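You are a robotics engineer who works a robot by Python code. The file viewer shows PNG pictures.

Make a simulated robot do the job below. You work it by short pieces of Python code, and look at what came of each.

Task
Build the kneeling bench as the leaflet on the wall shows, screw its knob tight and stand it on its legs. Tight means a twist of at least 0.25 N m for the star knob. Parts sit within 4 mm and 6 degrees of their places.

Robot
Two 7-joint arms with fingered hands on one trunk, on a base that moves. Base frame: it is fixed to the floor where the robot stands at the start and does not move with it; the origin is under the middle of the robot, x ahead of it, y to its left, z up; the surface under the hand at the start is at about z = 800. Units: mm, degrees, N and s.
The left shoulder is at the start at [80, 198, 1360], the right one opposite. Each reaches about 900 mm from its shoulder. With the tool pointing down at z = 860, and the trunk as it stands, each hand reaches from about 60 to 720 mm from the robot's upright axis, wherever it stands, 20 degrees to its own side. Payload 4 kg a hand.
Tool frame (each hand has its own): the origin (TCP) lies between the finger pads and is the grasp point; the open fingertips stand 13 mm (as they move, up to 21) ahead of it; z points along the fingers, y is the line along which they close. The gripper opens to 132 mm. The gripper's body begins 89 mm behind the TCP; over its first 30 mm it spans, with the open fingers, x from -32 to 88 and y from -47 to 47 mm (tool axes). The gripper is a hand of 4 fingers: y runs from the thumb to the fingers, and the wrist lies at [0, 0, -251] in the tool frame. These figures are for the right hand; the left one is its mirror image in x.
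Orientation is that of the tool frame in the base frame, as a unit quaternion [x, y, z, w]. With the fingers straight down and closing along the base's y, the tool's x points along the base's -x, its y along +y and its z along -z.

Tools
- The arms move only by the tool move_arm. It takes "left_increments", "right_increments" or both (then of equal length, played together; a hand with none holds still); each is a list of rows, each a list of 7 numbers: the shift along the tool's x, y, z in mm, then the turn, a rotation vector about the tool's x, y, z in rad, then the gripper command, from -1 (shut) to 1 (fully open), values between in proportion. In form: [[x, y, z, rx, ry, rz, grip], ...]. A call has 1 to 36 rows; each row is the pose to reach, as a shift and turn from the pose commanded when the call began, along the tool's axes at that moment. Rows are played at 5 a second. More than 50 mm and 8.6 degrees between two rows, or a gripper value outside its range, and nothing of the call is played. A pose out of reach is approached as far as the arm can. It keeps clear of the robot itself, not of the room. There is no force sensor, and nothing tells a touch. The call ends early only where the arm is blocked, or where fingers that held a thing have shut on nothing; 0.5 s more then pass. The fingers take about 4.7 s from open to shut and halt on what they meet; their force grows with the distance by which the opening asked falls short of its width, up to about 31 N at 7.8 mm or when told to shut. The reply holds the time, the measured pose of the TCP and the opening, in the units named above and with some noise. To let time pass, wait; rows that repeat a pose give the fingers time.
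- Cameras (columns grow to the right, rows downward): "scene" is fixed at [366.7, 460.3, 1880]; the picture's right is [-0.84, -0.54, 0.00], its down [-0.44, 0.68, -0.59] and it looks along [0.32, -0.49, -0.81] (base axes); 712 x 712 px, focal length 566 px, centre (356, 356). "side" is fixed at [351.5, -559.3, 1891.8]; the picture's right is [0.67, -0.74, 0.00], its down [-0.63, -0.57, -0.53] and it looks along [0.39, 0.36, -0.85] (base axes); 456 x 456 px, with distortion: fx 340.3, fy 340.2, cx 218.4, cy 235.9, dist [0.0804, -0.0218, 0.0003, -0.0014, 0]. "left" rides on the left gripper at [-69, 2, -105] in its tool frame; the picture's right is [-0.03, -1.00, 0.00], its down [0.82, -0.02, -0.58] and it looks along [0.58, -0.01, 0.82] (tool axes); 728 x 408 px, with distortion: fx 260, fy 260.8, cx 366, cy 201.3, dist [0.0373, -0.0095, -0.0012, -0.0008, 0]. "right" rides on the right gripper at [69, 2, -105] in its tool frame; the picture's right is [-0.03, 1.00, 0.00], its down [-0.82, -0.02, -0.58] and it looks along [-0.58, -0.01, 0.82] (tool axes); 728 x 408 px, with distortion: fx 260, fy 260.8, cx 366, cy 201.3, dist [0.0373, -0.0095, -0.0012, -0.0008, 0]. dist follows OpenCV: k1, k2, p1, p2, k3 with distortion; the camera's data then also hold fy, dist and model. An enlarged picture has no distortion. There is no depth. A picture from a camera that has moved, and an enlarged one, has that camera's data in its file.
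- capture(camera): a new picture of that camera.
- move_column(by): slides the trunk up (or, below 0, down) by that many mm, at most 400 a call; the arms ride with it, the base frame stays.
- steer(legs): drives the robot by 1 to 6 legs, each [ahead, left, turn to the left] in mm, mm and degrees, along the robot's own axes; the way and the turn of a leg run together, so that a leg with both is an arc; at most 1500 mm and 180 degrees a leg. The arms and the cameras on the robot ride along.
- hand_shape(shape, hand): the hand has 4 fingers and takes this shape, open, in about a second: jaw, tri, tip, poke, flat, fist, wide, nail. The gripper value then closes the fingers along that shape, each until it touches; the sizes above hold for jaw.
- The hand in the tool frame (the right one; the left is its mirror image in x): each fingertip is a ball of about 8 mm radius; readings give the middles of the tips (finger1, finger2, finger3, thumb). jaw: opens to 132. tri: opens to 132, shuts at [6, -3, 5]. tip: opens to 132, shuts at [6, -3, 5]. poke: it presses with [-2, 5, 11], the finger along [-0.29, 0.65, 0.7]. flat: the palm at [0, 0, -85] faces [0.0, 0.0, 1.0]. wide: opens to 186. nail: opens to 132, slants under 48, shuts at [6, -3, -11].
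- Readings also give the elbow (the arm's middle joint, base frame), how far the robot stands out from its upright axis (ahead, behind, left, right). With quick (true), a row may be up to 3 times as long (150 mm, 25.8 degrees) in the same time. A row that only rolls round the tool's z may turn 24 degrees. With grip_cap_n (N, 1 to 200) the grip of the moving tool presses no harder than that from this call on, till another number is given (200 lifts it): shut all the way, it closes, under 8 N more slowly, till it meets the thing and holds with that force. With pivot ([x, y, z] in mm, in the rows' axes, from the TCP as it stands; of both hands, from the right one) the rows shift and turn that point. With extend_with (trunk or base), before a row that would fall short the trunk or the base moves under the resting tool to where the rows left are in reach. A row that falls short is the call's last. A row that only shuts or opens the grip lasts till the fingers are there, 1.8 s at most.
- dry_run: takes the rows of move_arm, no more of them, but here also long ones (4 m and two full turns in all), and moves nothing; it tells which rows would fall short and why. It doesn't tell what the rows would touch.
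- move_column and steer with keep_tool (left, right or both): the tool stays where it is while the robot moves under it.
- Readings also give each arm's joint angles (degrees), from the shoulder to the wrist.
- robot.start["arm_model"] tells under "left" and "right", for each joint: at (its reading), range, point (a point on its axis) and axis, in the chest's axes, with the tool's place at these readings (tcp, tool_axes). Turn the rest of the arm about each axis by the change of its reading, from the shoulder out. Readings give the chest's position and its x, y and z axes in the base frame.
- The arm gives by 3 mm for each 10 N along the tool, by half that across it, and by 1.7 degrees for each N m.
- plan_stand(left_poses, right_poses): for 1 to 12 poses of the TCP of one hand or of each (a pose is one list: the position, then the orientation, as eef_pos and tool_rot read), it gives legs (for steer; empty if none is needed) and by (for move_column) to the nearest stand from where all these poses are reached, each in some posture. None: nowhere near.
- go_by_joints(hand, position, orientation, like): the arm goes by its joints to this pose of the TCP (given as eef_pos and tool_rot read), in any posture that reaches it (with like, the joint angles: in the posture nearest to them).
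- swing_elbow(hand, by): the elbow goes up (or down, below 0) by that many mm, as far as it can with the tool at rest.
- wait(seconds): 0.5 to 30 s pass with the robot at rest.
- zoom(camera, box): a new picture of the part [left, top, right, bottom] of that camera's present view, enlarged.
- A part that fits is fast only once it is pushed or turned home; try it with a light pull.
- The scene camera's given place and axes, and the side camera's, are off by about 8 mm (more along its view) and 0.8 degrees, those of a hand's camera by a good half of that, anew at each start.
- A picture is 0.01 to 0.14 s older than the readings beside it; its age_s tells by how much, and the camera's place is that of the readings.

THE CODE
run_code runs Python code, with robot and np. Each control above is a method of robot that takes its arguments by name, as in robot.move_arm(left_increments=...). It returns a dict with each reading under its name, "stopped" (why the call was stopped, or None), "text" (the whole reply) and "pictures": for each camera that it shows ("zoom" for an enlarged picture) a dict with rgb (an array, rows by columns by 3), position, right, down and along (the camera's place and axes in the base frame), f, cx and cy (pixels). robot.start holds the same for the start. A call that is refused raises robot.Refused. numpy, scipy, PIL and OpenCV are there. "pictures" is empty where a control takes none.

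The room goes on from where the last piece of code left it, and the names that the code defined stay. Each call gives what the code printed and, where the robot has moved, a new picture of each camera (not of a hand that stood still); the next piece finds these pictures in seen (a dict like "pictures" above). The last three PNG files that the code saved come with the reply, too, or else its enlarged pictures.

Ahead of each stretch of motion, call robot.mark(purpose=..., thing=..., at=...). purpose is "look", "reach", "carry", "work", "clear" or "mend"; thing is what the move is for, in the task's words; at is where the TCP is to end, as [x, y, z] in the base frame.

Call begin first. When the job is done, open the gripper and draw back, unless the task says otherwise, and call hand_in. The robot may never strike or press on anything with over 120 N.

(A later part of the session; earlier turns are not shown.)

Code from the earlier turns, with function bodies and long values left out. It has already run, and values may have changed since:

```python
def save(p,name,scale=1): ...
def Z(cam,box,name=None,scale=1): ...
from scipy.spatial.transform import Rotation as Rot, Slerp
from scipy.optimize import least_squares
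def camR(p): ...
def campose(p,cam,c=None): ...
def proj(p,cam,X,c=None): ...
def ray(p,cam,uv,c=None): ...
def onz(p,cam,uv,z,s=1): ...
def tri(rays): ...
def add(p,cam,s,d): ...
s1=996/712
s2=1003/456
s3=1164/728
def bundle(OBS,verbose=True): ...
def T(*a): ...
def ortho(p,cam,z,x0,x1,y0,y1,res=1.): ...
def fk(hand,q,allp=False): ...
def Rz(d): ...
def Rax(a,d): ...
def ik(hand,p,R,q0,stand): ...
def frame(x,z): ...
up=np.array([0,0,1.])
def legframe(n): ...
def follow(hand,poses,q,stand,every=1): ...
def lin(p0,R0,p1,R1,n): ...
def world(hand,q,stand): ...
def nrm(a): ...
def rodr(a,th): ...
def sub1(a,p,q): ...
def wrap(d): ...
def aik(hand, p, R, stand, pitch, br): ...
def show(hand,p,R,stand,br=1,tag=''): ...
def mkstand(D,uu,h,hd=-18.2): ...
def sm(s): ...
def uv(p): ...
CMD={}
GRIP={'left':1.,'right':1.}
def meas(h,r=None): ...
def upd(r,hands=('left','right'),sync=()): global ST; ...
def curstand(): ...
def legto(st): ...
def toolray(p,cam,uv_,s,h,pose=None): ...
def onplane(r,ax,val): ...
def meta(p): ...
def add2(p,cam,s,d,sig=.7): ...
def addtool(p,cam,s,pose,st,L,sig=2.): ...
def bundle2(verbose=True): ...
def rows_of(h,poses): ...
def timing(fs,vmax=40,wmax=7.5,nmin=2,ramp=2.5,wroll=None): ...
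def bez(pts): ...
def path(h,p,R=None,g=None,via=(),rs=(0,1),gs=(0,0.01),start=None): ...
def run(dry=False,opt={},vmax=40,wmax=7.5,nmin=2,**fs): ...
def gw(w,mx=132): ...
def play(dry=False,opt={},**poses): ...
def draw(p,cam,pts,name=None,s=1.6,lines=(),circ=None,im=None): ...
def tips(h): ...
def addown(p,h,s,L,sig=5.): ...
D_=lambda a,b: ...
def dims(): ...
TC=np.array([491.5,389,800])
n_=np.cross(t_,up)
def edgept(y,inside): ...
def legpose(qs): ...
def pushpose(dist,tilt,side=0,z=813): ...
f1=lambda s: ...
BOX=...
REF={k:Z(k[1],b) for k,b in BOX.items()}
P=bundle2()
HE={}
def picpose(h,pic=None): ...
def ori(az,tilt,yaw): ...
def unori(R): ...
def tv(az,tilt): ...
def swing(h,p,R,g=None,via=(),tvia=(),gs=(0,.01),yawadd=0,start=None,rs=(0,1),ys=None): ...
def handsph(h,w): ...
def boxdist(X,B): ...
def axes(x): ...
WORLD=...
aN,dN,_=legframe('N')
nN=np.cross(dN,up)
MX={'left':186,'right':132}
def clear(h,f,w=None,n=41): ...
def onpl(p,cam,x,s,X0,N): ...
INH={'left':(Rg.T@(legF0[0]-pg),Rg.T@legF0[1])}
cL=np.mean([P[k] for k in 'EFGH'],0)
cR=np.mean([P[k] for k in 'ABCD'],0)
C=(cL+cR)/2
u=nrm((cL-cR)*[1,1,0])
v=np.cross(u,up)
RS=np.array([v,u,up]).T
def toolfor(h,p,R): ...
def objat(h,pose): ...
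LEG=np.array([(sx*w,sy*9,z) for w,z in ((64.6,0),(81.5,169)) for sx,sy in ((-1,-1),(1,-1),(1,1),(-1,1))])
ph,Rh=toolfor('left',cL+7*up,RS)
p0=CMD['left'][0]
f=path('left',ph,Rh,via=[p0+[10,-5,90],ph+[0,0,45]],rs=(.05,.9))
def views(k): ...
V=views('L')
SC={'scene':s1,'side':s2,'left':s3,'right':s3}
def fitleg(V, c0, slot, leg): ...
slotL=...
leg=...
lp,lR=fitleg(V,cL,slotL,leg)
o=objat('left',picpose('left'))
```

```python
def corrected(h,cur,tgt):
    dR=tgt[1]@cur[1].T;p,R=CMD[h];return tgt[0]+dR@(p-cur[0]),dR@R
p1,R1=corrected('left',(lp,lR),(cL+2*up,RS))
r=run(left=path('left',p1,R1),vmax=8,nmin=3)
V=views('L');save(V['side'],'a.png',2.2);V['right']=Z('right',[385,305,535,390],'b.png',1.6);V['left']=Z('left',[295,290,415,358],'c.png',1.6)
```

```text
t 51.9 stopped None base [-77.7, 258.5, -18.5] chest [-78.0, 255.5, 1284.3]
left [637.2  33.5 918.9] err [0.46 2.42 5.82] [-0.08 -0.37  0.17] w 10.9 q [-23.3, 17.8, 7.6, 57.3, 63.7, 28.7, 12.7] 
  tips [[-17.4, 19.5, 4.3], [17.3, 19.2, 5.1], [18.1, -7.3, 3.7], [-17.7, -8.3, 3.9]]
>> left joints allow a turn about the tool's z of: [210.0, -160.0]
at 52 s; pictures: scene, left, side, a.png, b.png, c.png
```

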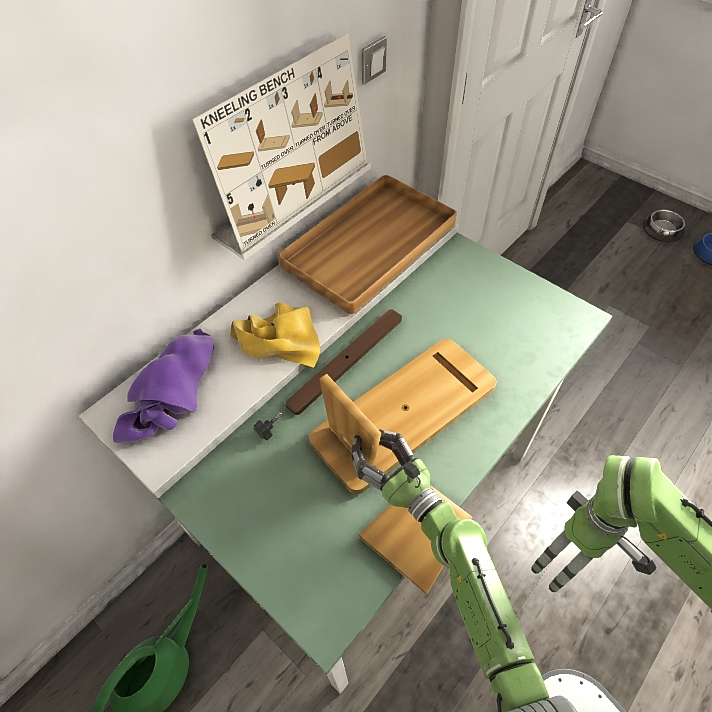

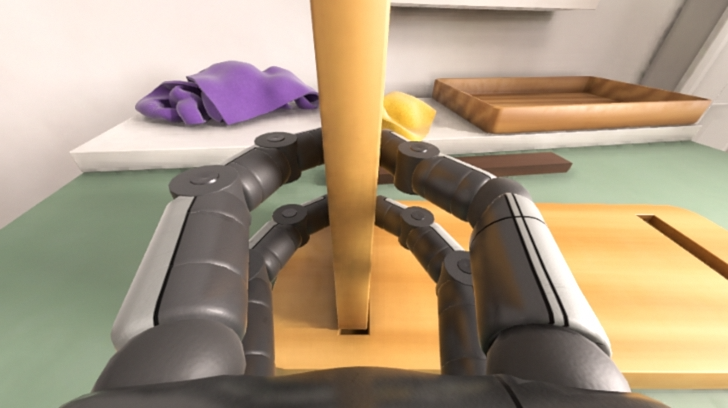

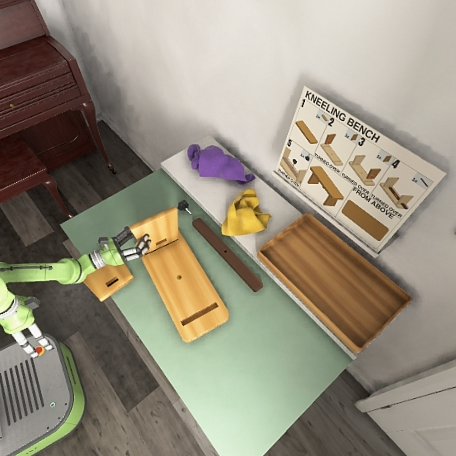

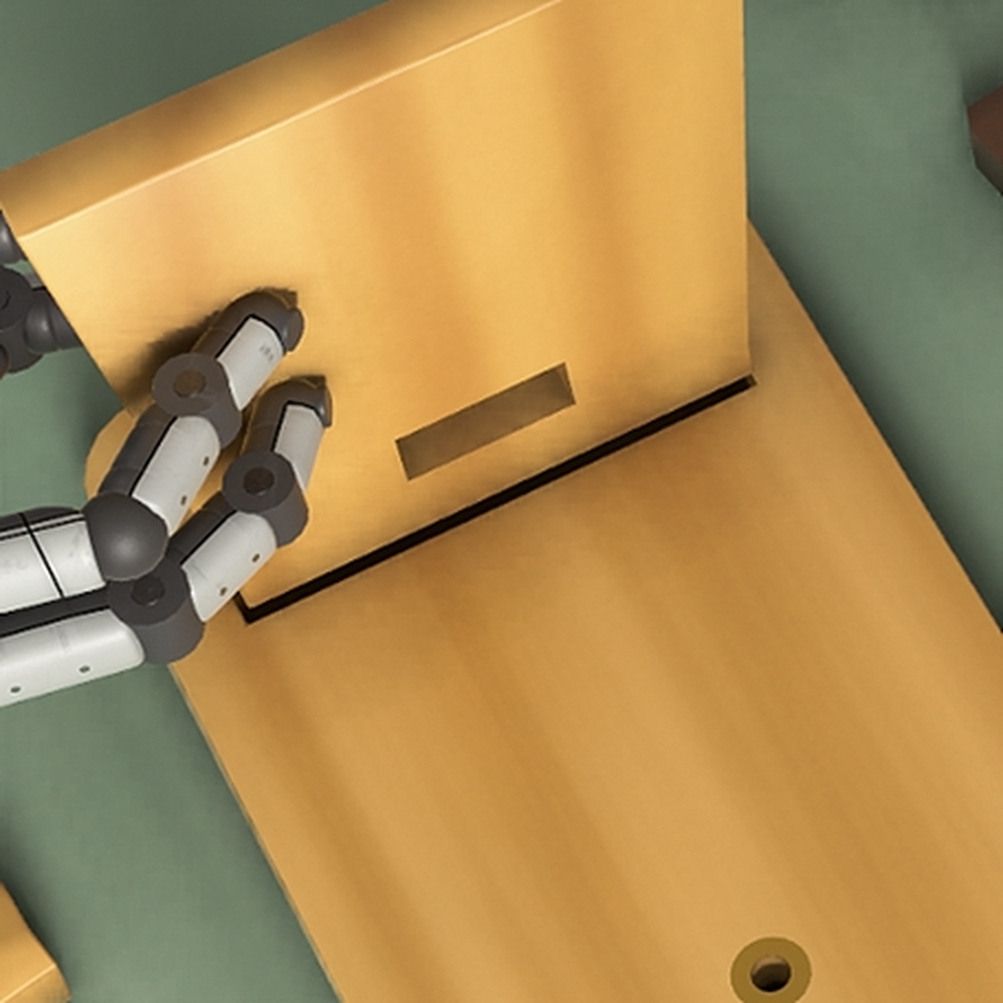

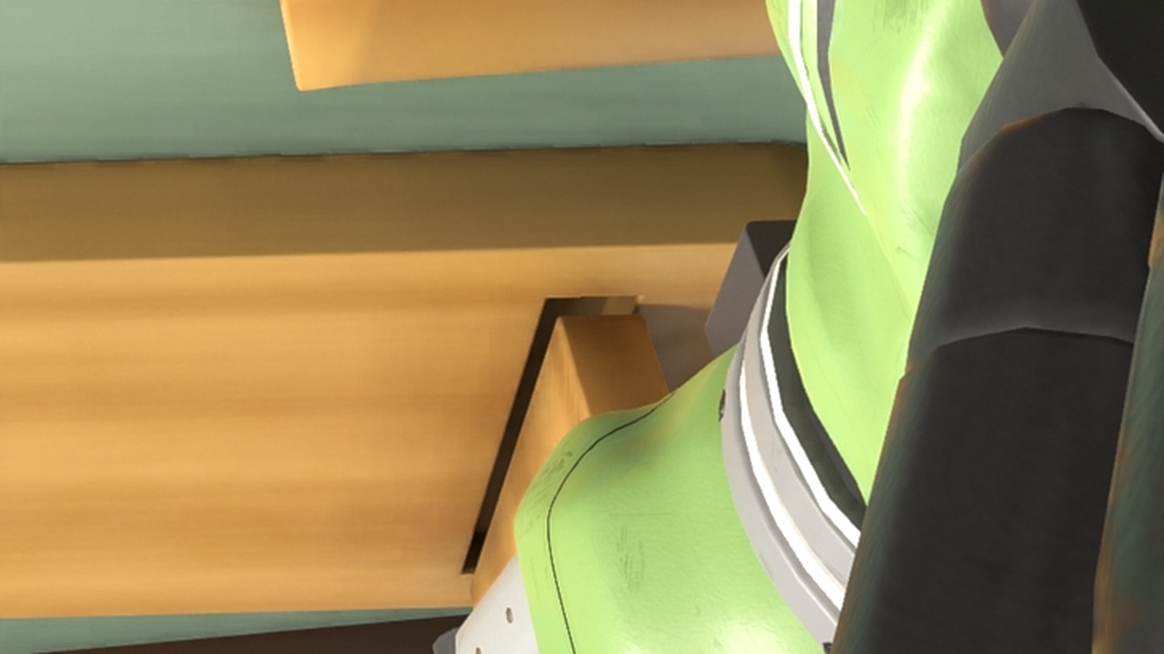

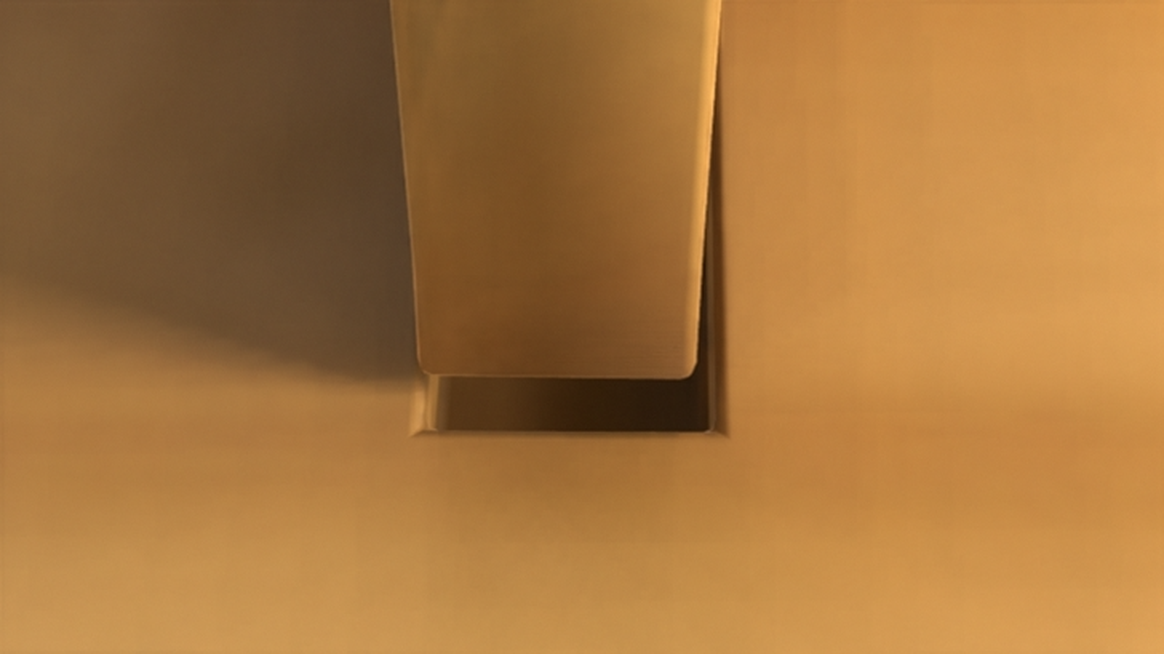

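```python
sl=dict(slotL);sl['left']={(-1,1):(408,437),(-1,-1):(731,438)};del sl['scene']
leg={'left':{('b',-1,1):(421,375),('b',-1,-1):(694,380)},'right':{('b',-1,-1):(558,316),('b',-1,1):(643,314),('b',1,-1):(471,587)},
 'side':{('b',-1,-1):(249,609),('b',1,-1):(753,372),('t',-1,-1):(22,236),('h1',-1,-1):(395,439),('h1',1,-1):(567,362),('h0',1,-1):(576,403),('h0',-1,-1):(408,480)}}
lp,lR=fitleg(V,cL,sl,leg)
save(V['scene'],'a.png',1.4)
```

```text
offset v,u,z [1.31 0.73 2.8 ] rot [-0.01  0.11 -0.11] dims [131.16  20.61 129.2   17.47  21.38] rms 0.7209735390531707 max 1.850139402539071 cam off [ -2.06  -1.66  -6.04  -8.05  13.72 -10.56]
at 52 s; pictures: a.png
```

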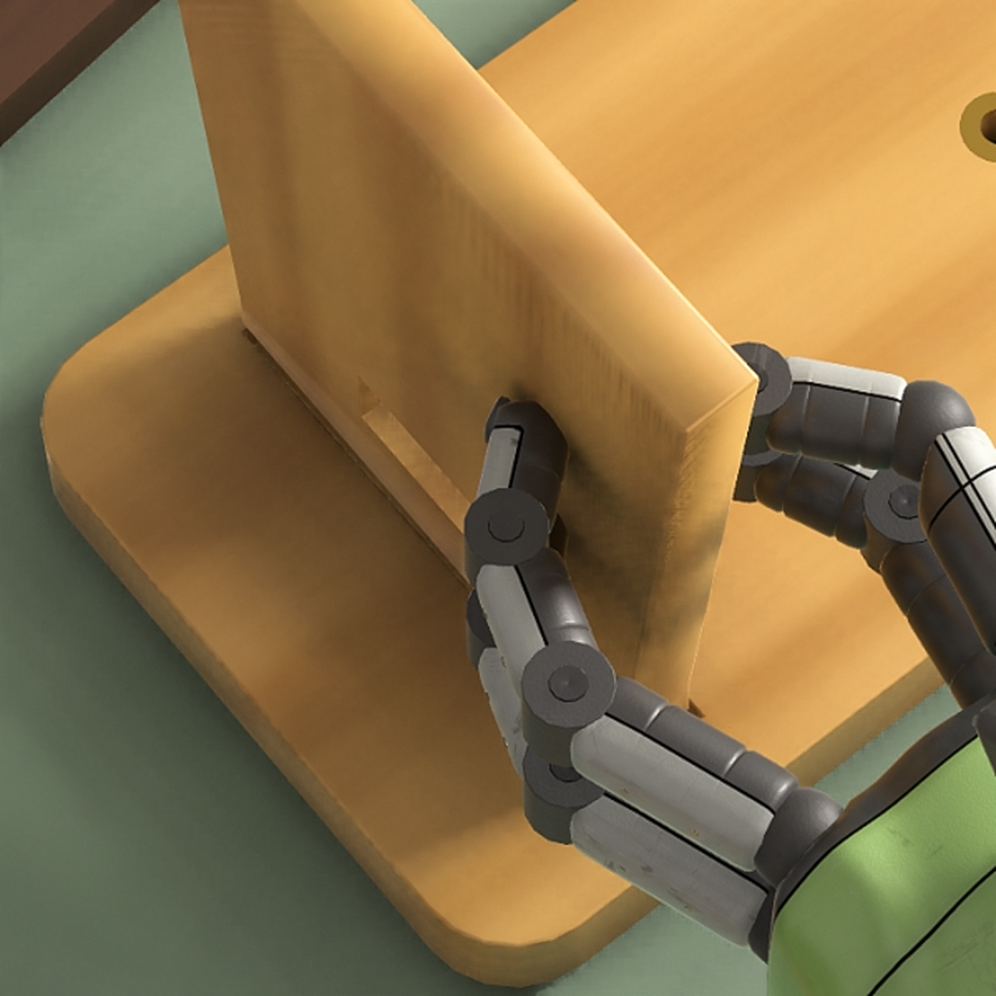

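```python
R_=CMD['left'][1];base=CMD['left'][0]+(cL-lp)
robot.mark(purpose='work',thing='left leg: press into its slot',at=(base-11*up).tolist())
r=play(left=[(base+z*up,R_,-1) for z in (2,0.8,-1,-3.5,-6.5,-9,-11)])
V=views('L');save(V['side'],'a.png',2.2);V['right']=Z('right',[385,305,535,390],'b.png',1.6);V['left']=Z('left',[295,290,415,358],'c.png',1.6)
print(picpose('left')[0])
```

```text
t 53.5 stopped None base [-77.7, 258.5, -18.5] chest [-77.8, 256.9, 1285.0]
left [635.4  32.  906.4] err [0.13 1.21 7.11] [-0.14 -0.77 -0.01] w 10.9 q [-23.5, 20.1, 4.5, 55.4, 58.0, 30.2, 18.2] 
  tips [[-17.4, 19.5, 4.3], [17.3, 19.2, 5.1], [18.1, -7.3, 3.7], [-17.7, -8.3, 3.9]]
>> left joints allow a turn about the tool's z of: [210.0, -150.0]
[636.28  30.47 909.02]
at 54 s; pictures: scene, left, side, a.png, b.png, c.png
```

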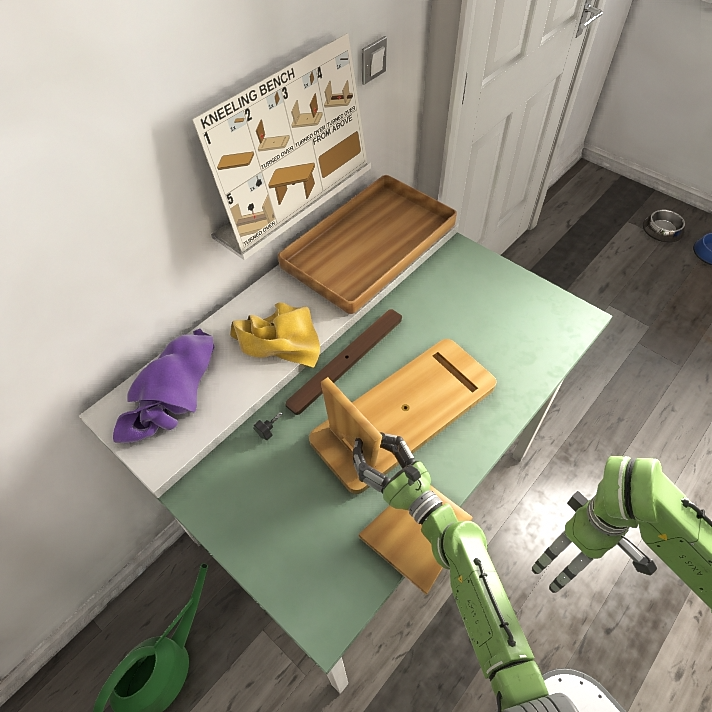

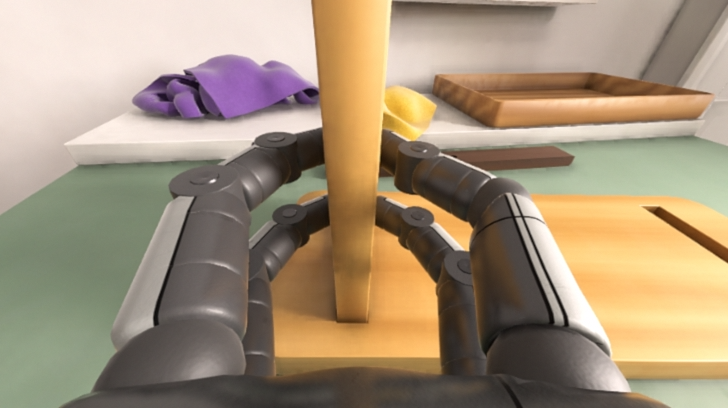

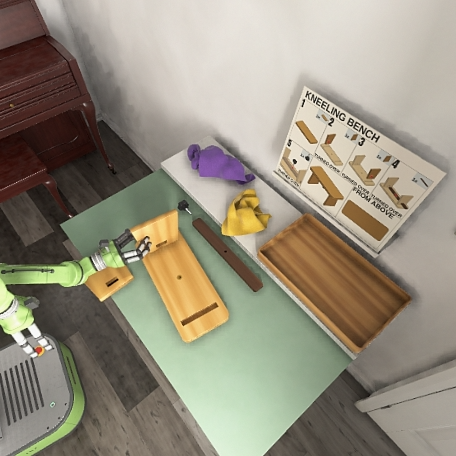

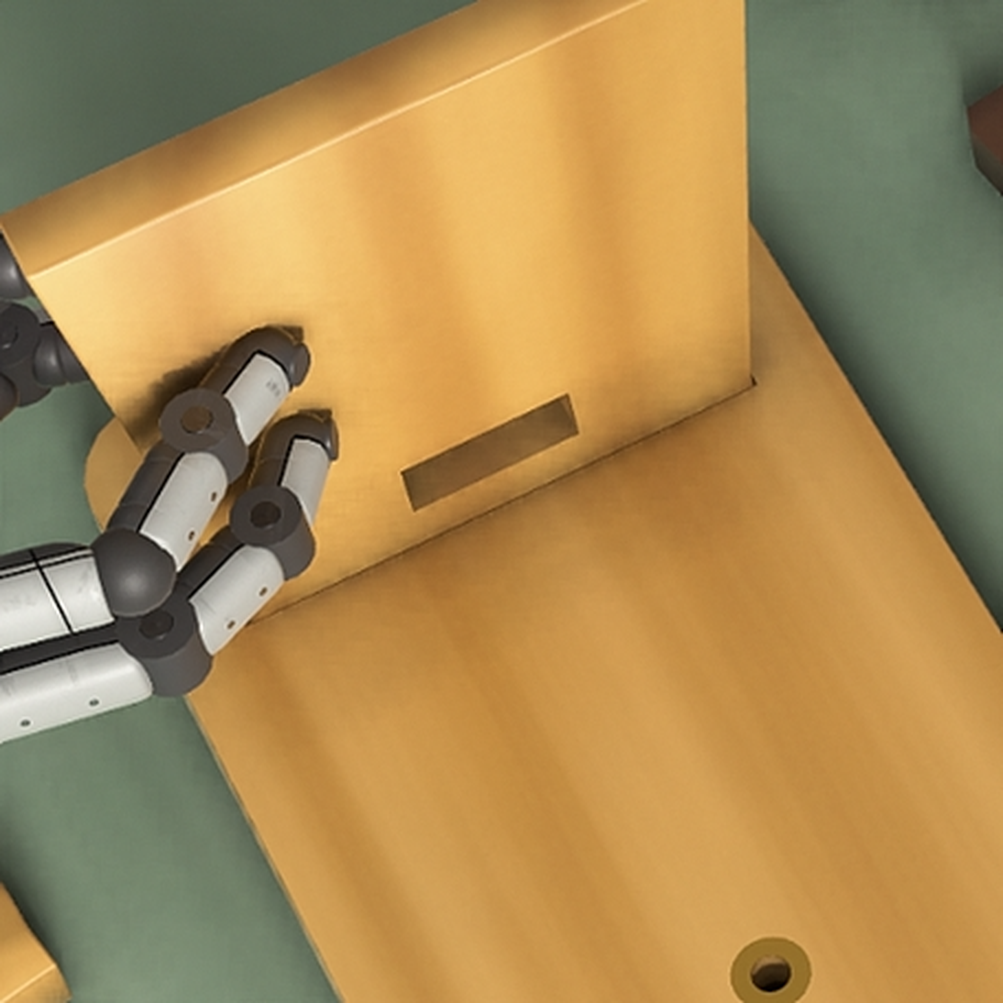

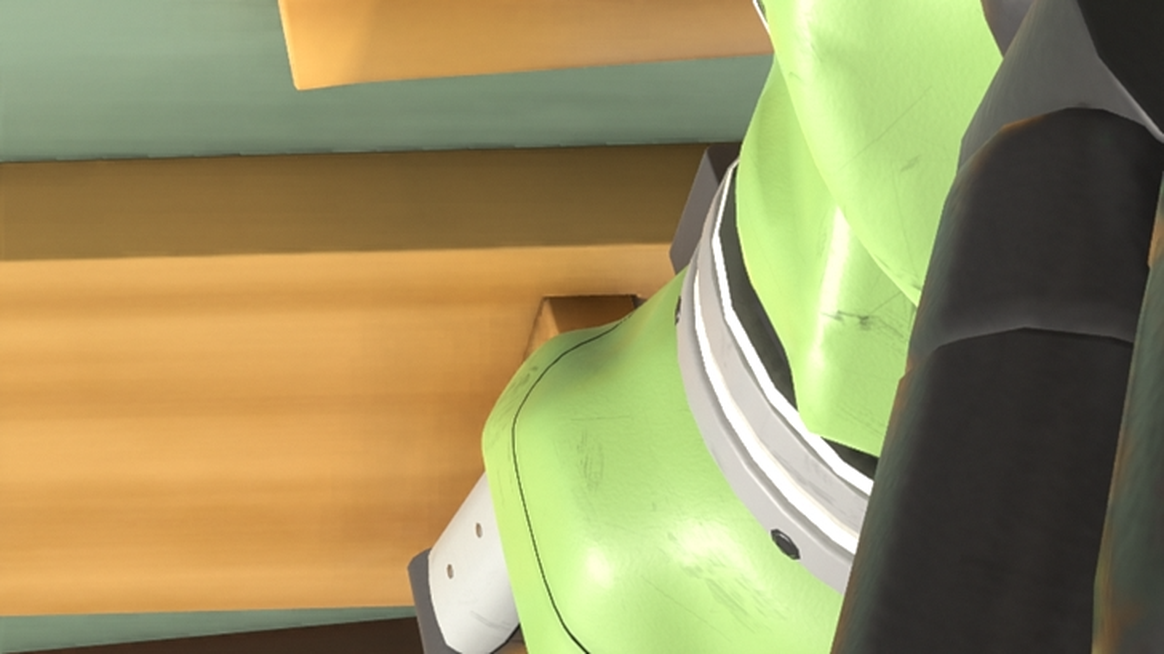

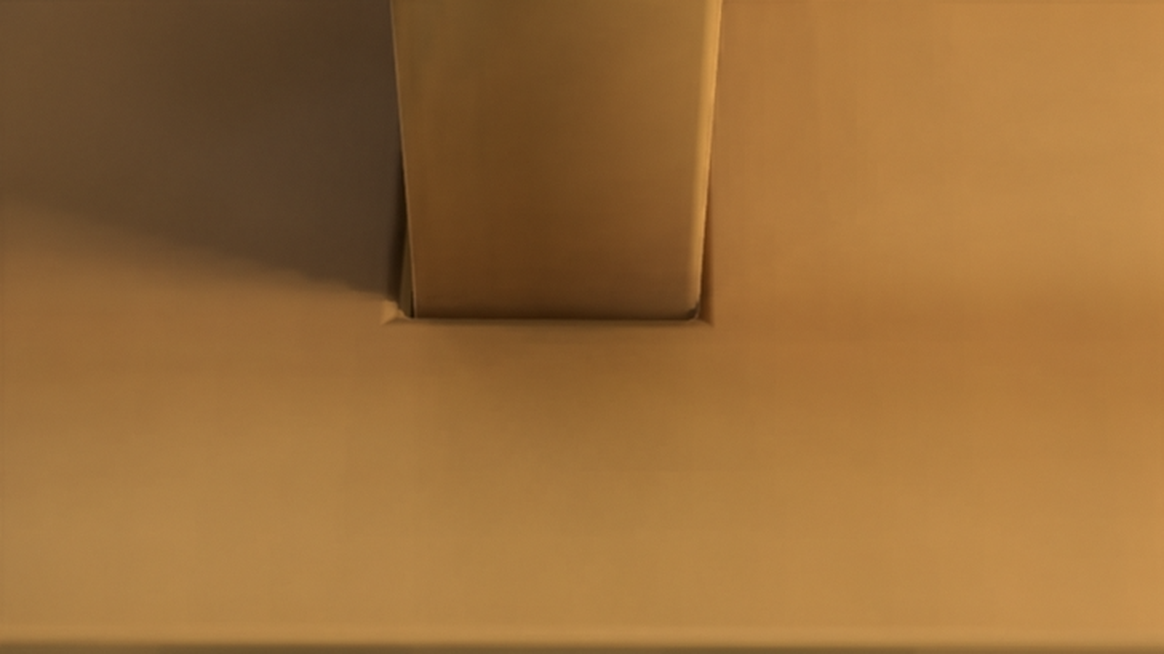

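```python
HE['left']=(np.array([-69.,2,-105]),HE['left'][1]);HE['right']=(np.array([69.,2,-105]),HE['right'][1])
def holez(z,c,pts,c0,su): 
    X=np.array([onpl(z,c,x,SC[c],c0+su*8.8*u,u) for x in pts]);print('hole v,u,z',((X-c0)@RS).round(1).tolist())
holez(V['side'],'side',[(400,471),(570,393),(580,434),(413,512)],cL,-1)
r=play(left=[(base+z*up,R_,-1) for z in (-12.5,-14,-14,-11,-8)])
V=views('L');save(V['side'],'a.png',2.2);V['right']=Z('right',[385,305,535,390],'b.png',1.6);V['left']=Z('left',[295,290,415,358],'c.png',1.6)
print(picpose('left')[0])
```

```text
hole v,u,z [[-21.4, -8.8, 31.9], [21.2, -8.8, 31.3], [21.1, -8.8, 13.0], [-21.4, -8.8, 13.3]]
t 54.8 stopped None base [-77.7, 258.4, -18.5] chest [-77.6, 256.7, 1284.7]
left [635.3  31.3 906.9] err [0.03 0.51 4.61] [ 0.   -0.39 -0.07] w 11.0 q [-23.4, 20.0, 4.9, 55.4, 58.9, 29.9, 17.4] 
  tips [[-17.4, 19.5, 4.3], [18.3, 19.5, 4.5], [18.1, -7.3, 3.7], [-17.7, -8.3, 3.9]]
>> left joints allow a turn about the tool's z of: [210.0, -150.0]
[636.83  32.35 909.15]
at 55 s; pictures: scene, left, side, a.png, b.png, c.png
```

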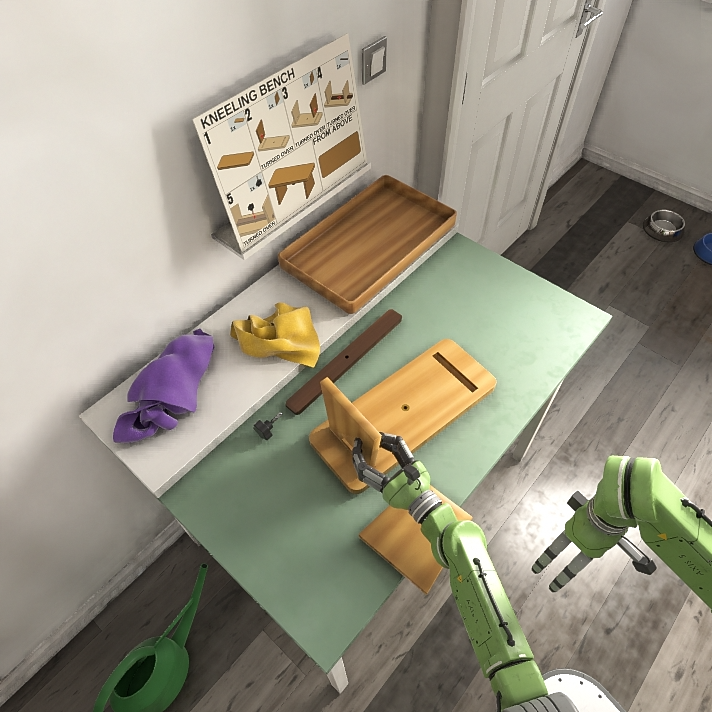

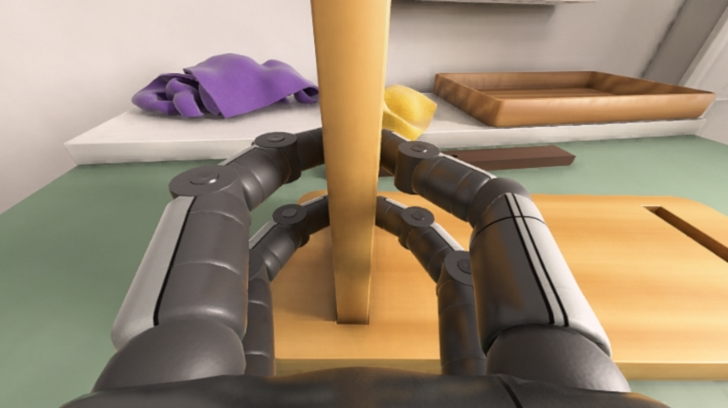

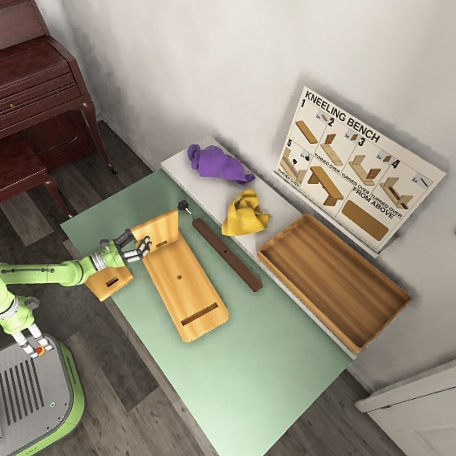

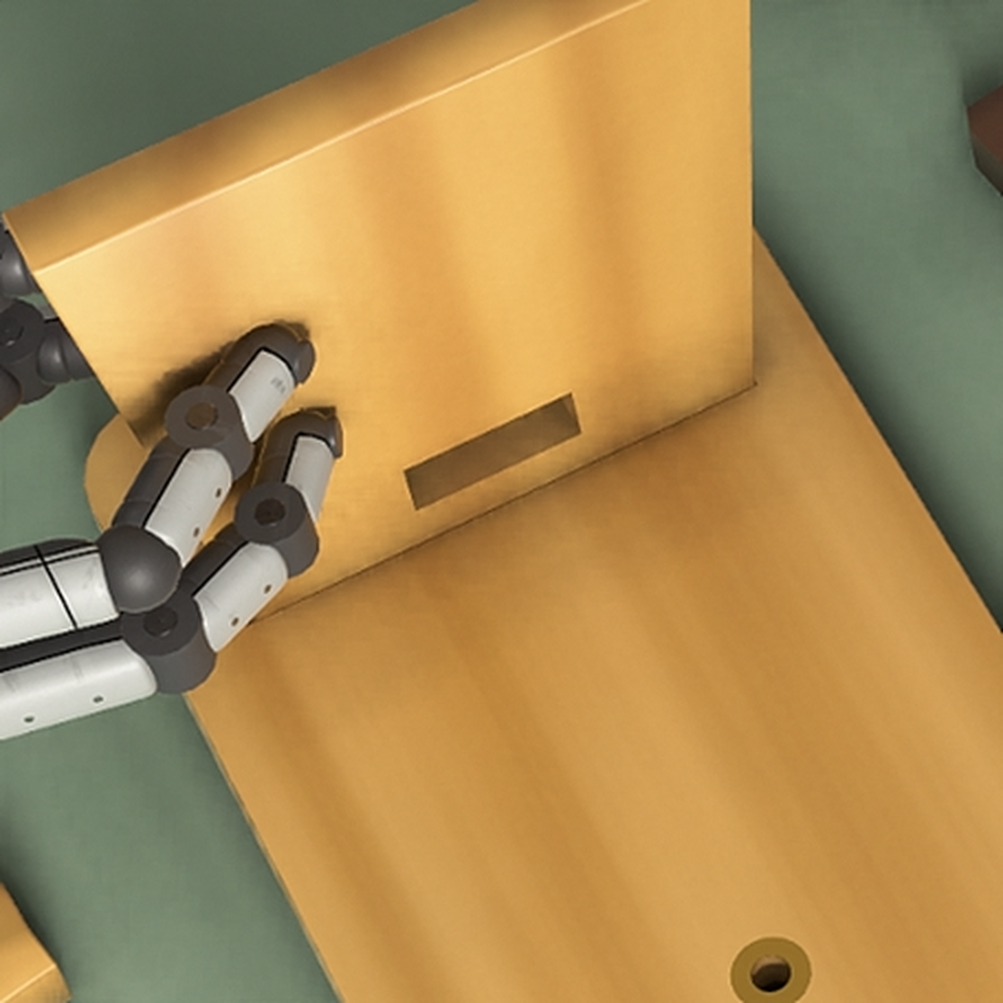

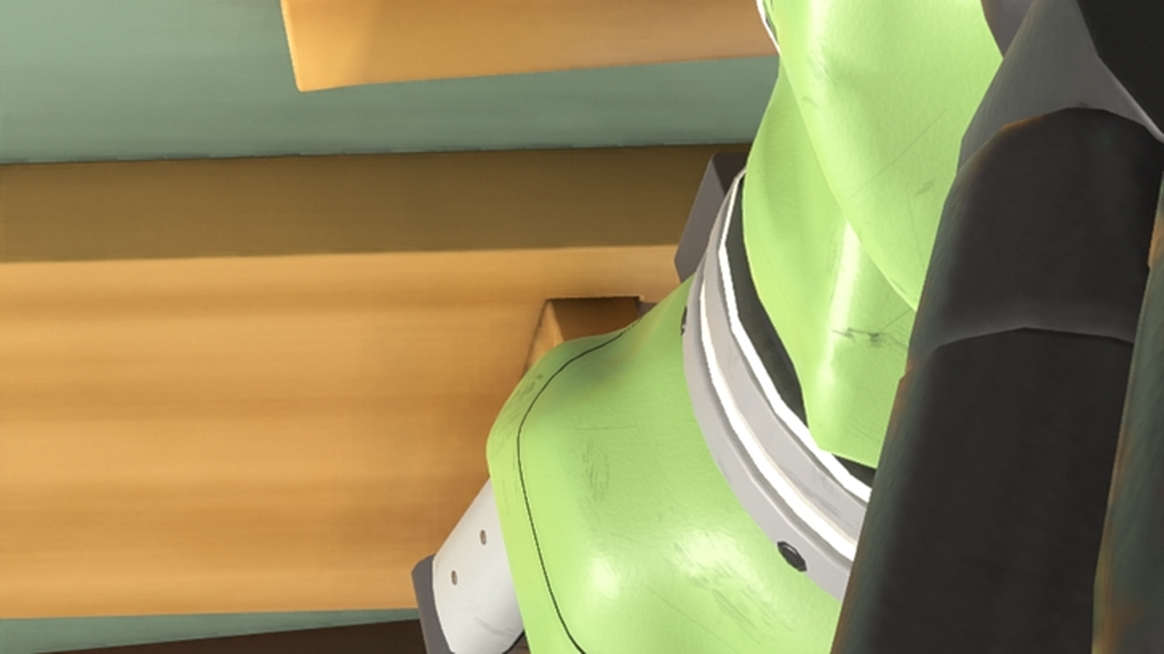

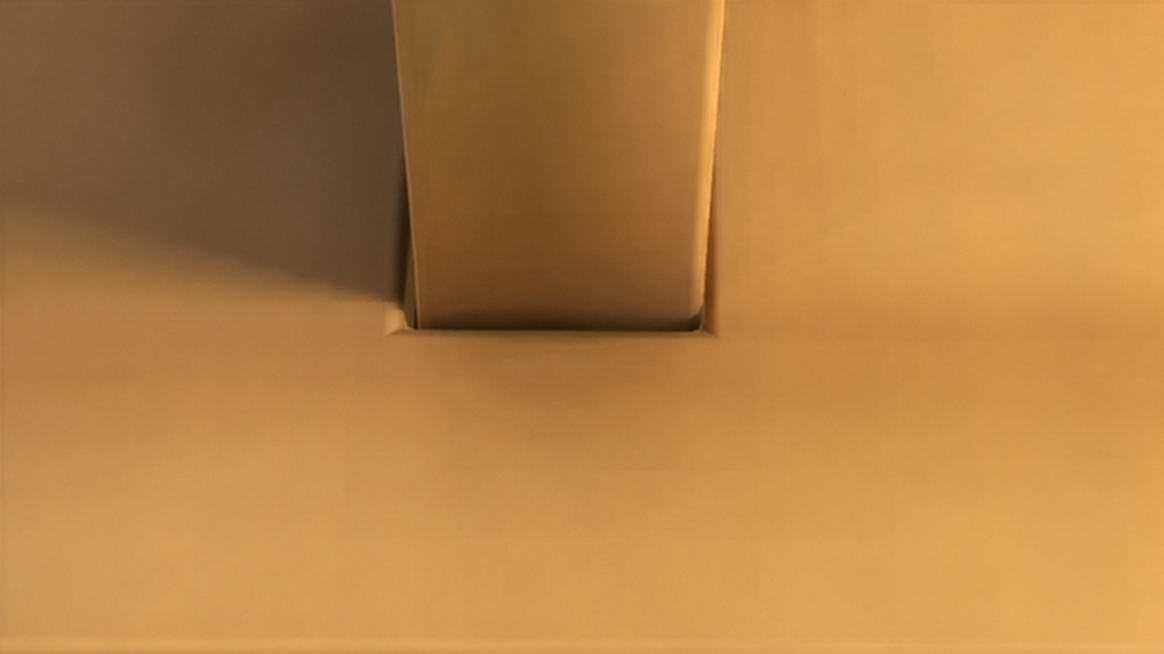

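```python
r=play(left=[(base+z*up,R_,-1) for z in (-7,-5.5)])
V=views('L');save(V['side'],'a.png',2.2);V['right']=Z('right',[385,305,535,390],'b.png',1.6);V['left']=Z('left',[295,290,415,358],'c.png',1.6)
```

```text
t 55.7 stopped None base [-77.7, 258.4, -18.5] chest [-76.5, 255.5, 1286.0]
left [634.5  31.8 907.7] err [-0.77  1.01  2.91] [ 0.   -0.39  0.09] w 11.0 q [-23.6, 19.3, 5.5, 55.9, 59.8, 29.8, 16.4] 
  tips [[-17.4, 19.5, 4.3], [17.5, 19.9, 4.8], [18.1, -7.3, 3.7], [-17.7, -8.3, 3.9]]
>> left joints allow a turn about the tool's z of: [210.0, -150.0]
at 56 s; pictures: scene, left, side, a.png, b.png, c.png
```

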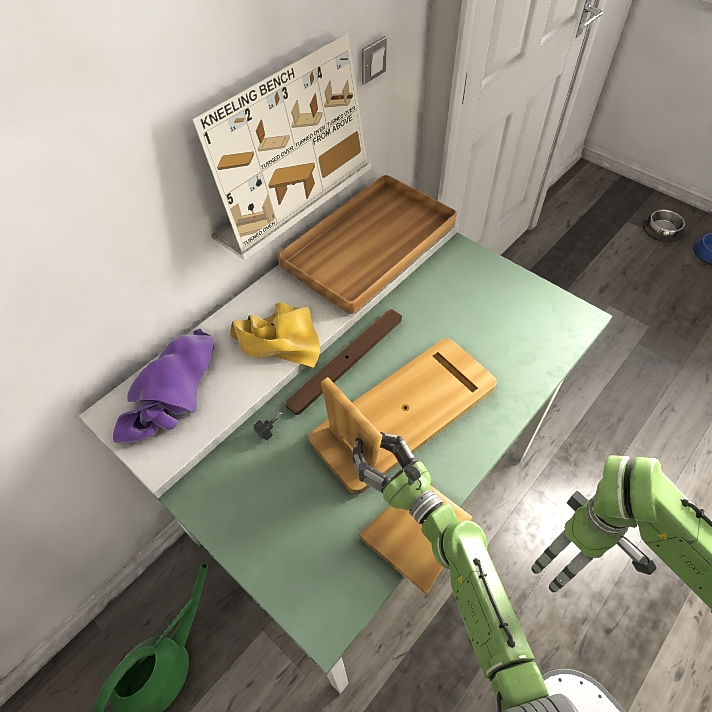

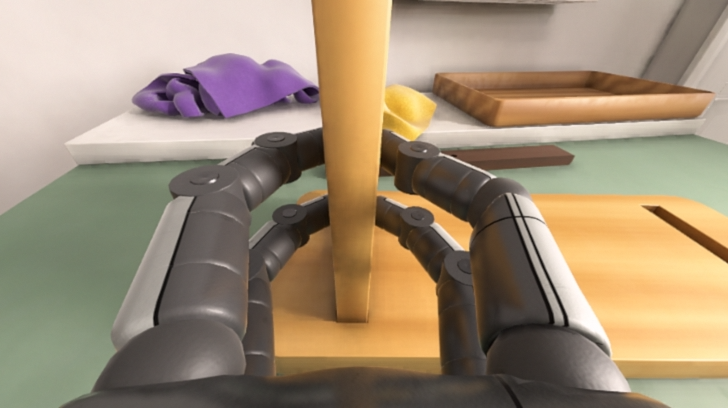

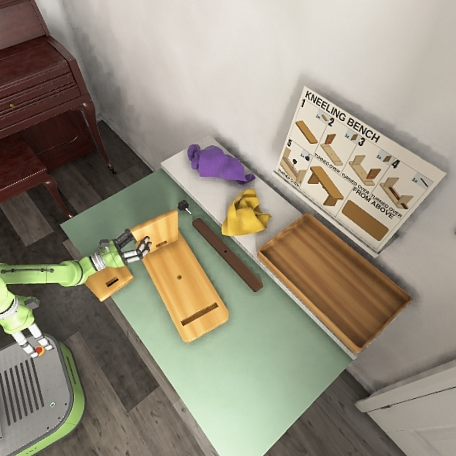

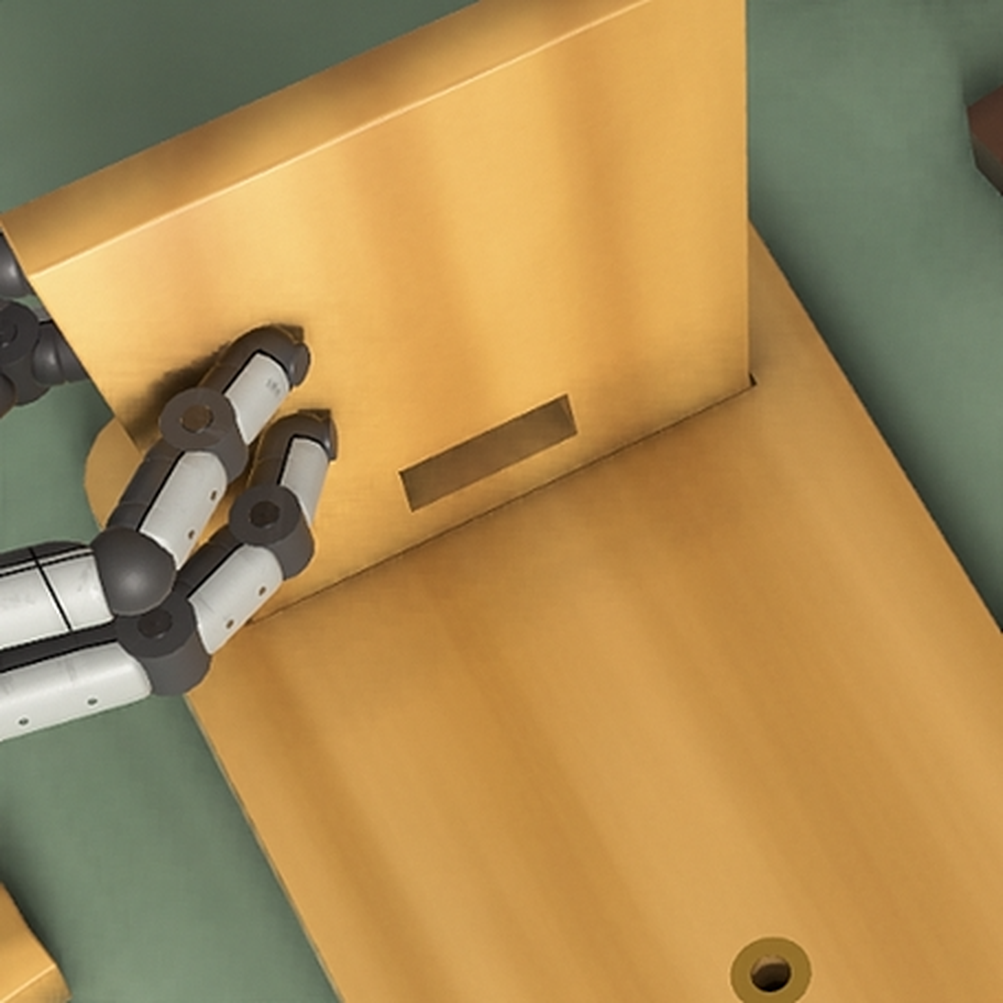

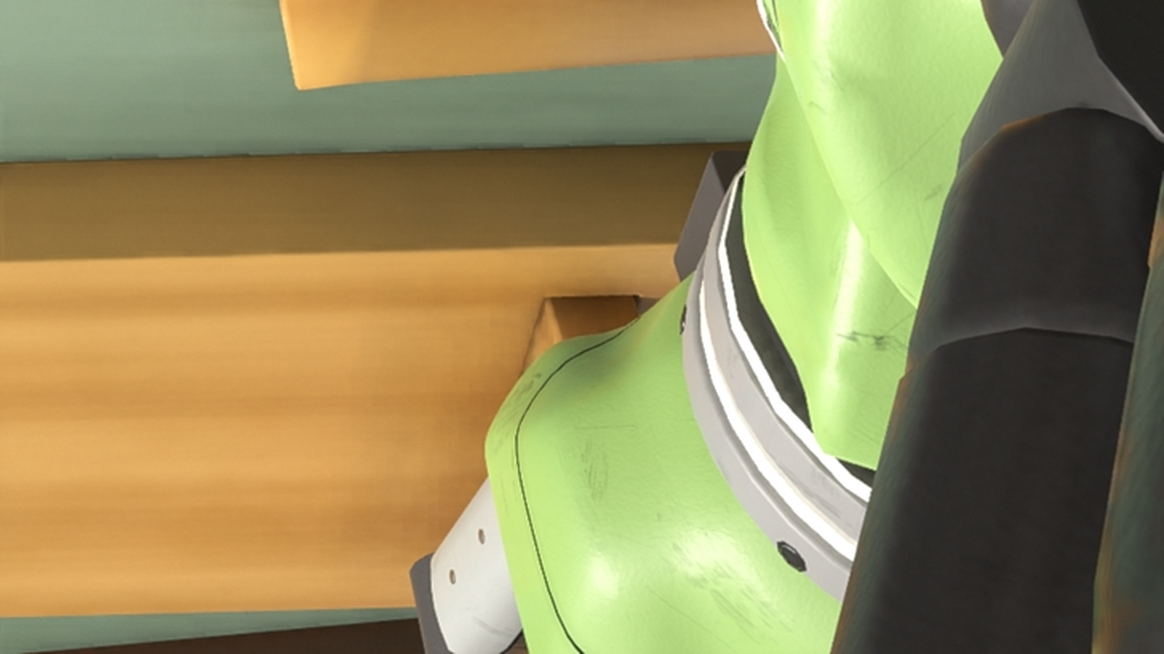

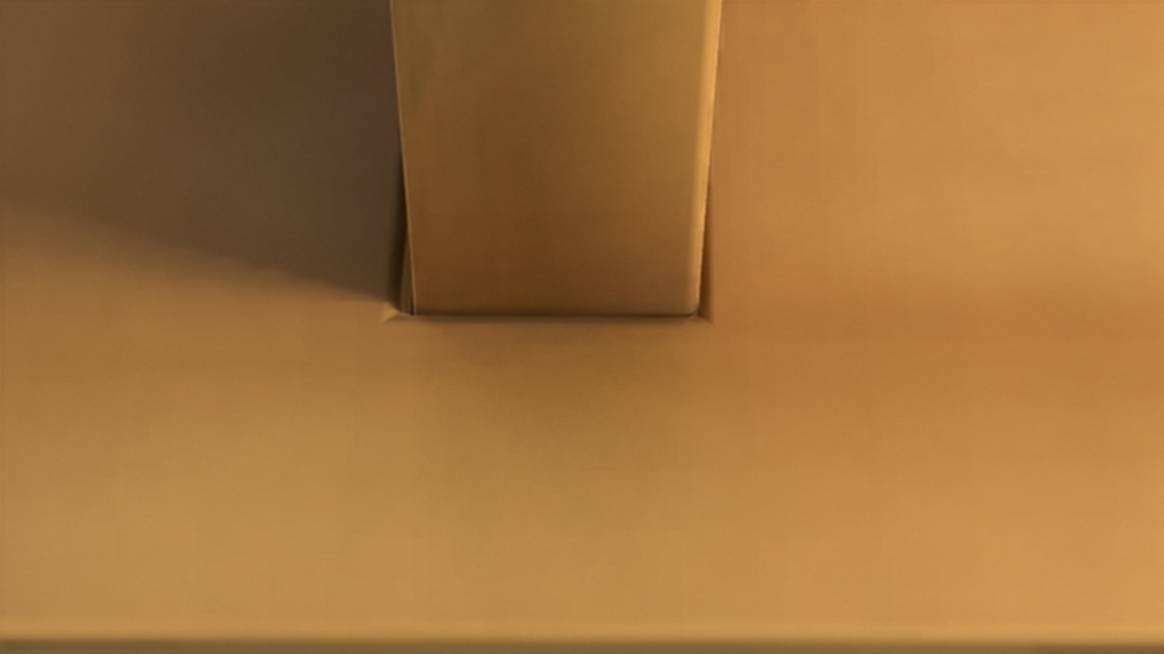

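```python
def W(uu,vv,z): p=C+uu*u+vv*v;p[2]=z;return p
WORLD['legL']=(cL+(84.5-9)*up,RS,np.array([81.5,9,84.5]))
park=W(340,-250,925)
robot.mark(purpose='clear',thing='left leg',at=park.tolist())
r=play(left=[(base-8*up,R_,-1),(base-8*up,R_,gw(48,186))])
p0=CMD['left'][0]
fl0=path('left',park,via=[p0-110*v,p0-130*v+40*u])
gN=aN+92*dN-46*nN;gN[2]=810.8;RN=frame(dN,nN);print(gN,(gN-TC)@n_)
CMD['right']=meas('right')
fr0=swing('right',gN-62*nN,RN,gw(50),via=[[290,60,880]],tvia=[(-40,40)])
fl=lambda s:fl0(sm(s/.55));fr=lambda s:fr0(np.clip((s-.3)/.7,0,1)**1.3)
def hh(fl,fr):
    best=1e9
    for s in np.linspace(0,1,41):
        X=[]
        for h,f in (('left',fl),('right',fr)):
            p,R,g=f(s);S=handsph(h,(g+1)/2*MX[h] if s>.7 else max((g+1)/2,(GRIP[h]+1)/2)*MX[h]);X.append((p+S[:,:3]@R.T,S[:,3]))
        best=min(best,(np.linalg.norm(X[0][0][:,None]-X[1][0][None],axis=2)-X[0][1][:,None]-X[1][1][None]).min())
    print('hands',round(best,1));return best
hh(fl,fr);clear('left',fl);clear('right',fr)
for s in np.linspace(0,1,7): show('right',*fr0(s)[:2],curstand())
for s in np.linspace(0,1,5): show('left',*fl0(s)[:2],curstand())
run(True,left=fl,right=fr)
```

```text
t 57.5 stopped None base [-77.7, 258.4, -18.5] chest [-77.9, 255.1, 1285.5]
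left [636.2  31.2 906.1] err [0.93 0.41 3.81] [ 0.08 -0.4   0.17] w 48.3 q [-23.6, 19.7, 5.1, 55.4, 59.1, 30.0, 17.1] 
  tips [[-17.8, 32.5, 5.1], [17.5, 32.8, 4.6], [16.9, -31.9, 4.7], [-18.2, -32.0, 5.1]]
>> left joints allow a turn about the tool's z of: [210.0, -150.0]
[432.87 110.23 810.8 ] -16.992371492502496
hands 19.7
{'table': (44.6, 0.05, [40.0, 0.0, -120.0]), 'seat': (48.5, 0.0, [18.0, -46.0, -50.0]), 'legN': (19.8, 0.0, [0.0, 0.0, -251.0]), 'legL': (7.8, 0.03, [-18.0, 32.0, 5.0])}
{'legN': (24.1, 1.0, [-18.0, 33.0, 5.0])}
 [231.  23. 939.] pitch (-27, -27) best -27 [-15. -52.  95.  74. 109. 160.  34.] 0
 [252.  36. 919.] pitch (-36, -24) best -30 [-24. -47.  76.  91. 116. 141.  69.] 19
 [273.  50. 898.] pitch (-39, -18) best -33 [-33. -34.  44. 113. 116. 128.  97.] 32
 [296.  66. 877.] pitch (-27, -9) best -24 [-41. -34.  31. 117. 121. 101. 135.] 30
 [320.  82. 856.] pitch (0, 3) best 3 [ -47.  -63.   72.   78.  115.   62. -168.] 3
 [345. 100. 834.] pitch (3, 27) best 6 [ -50.  -36.   27.   94.   96.   52. -131.] 30
 [371. 119. 811.] pitch (21, 45) best 24 [-49. -27.  26.  67.  49.  52. -68.] 39
 [635.  31. 902.] pitch (12, 27) best 12 [-24.  17.  14.  47.  56.  31.  21.] 40
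 [573.  60. 903.] pitch (6, 24) best 9 [-27.  -4.  30.  55.  63.  33.  12.] 53
 [538. 105. 905.] pitch (3, 27) best 6 [-26. -15.  30.  69.  69.  30.   7.] 51
 [517. 175. 912.] pitch (3, 27) best 3 [-18. -22.  21.  88.  74.  21.   6.] 44
 [502. 282. 925.] pitch (3, 21) best 3 [  4. -34.  23.  98. -47.   6. 134.] 32
rows [25, 25] ['right hand would fall short: row 18, 19, 20, 21, 22, 23, 24, 25 (row 18: joint 7 at its end (1 is at the shoulder); short by 11.0 mm and 7.0 degrees; the last pose is in reach with the trunk moved by 50.0 mm; with extend_with the robot looks for a place from which the rows are in reach)']
at 58 s; pictures: scene, left, side
```

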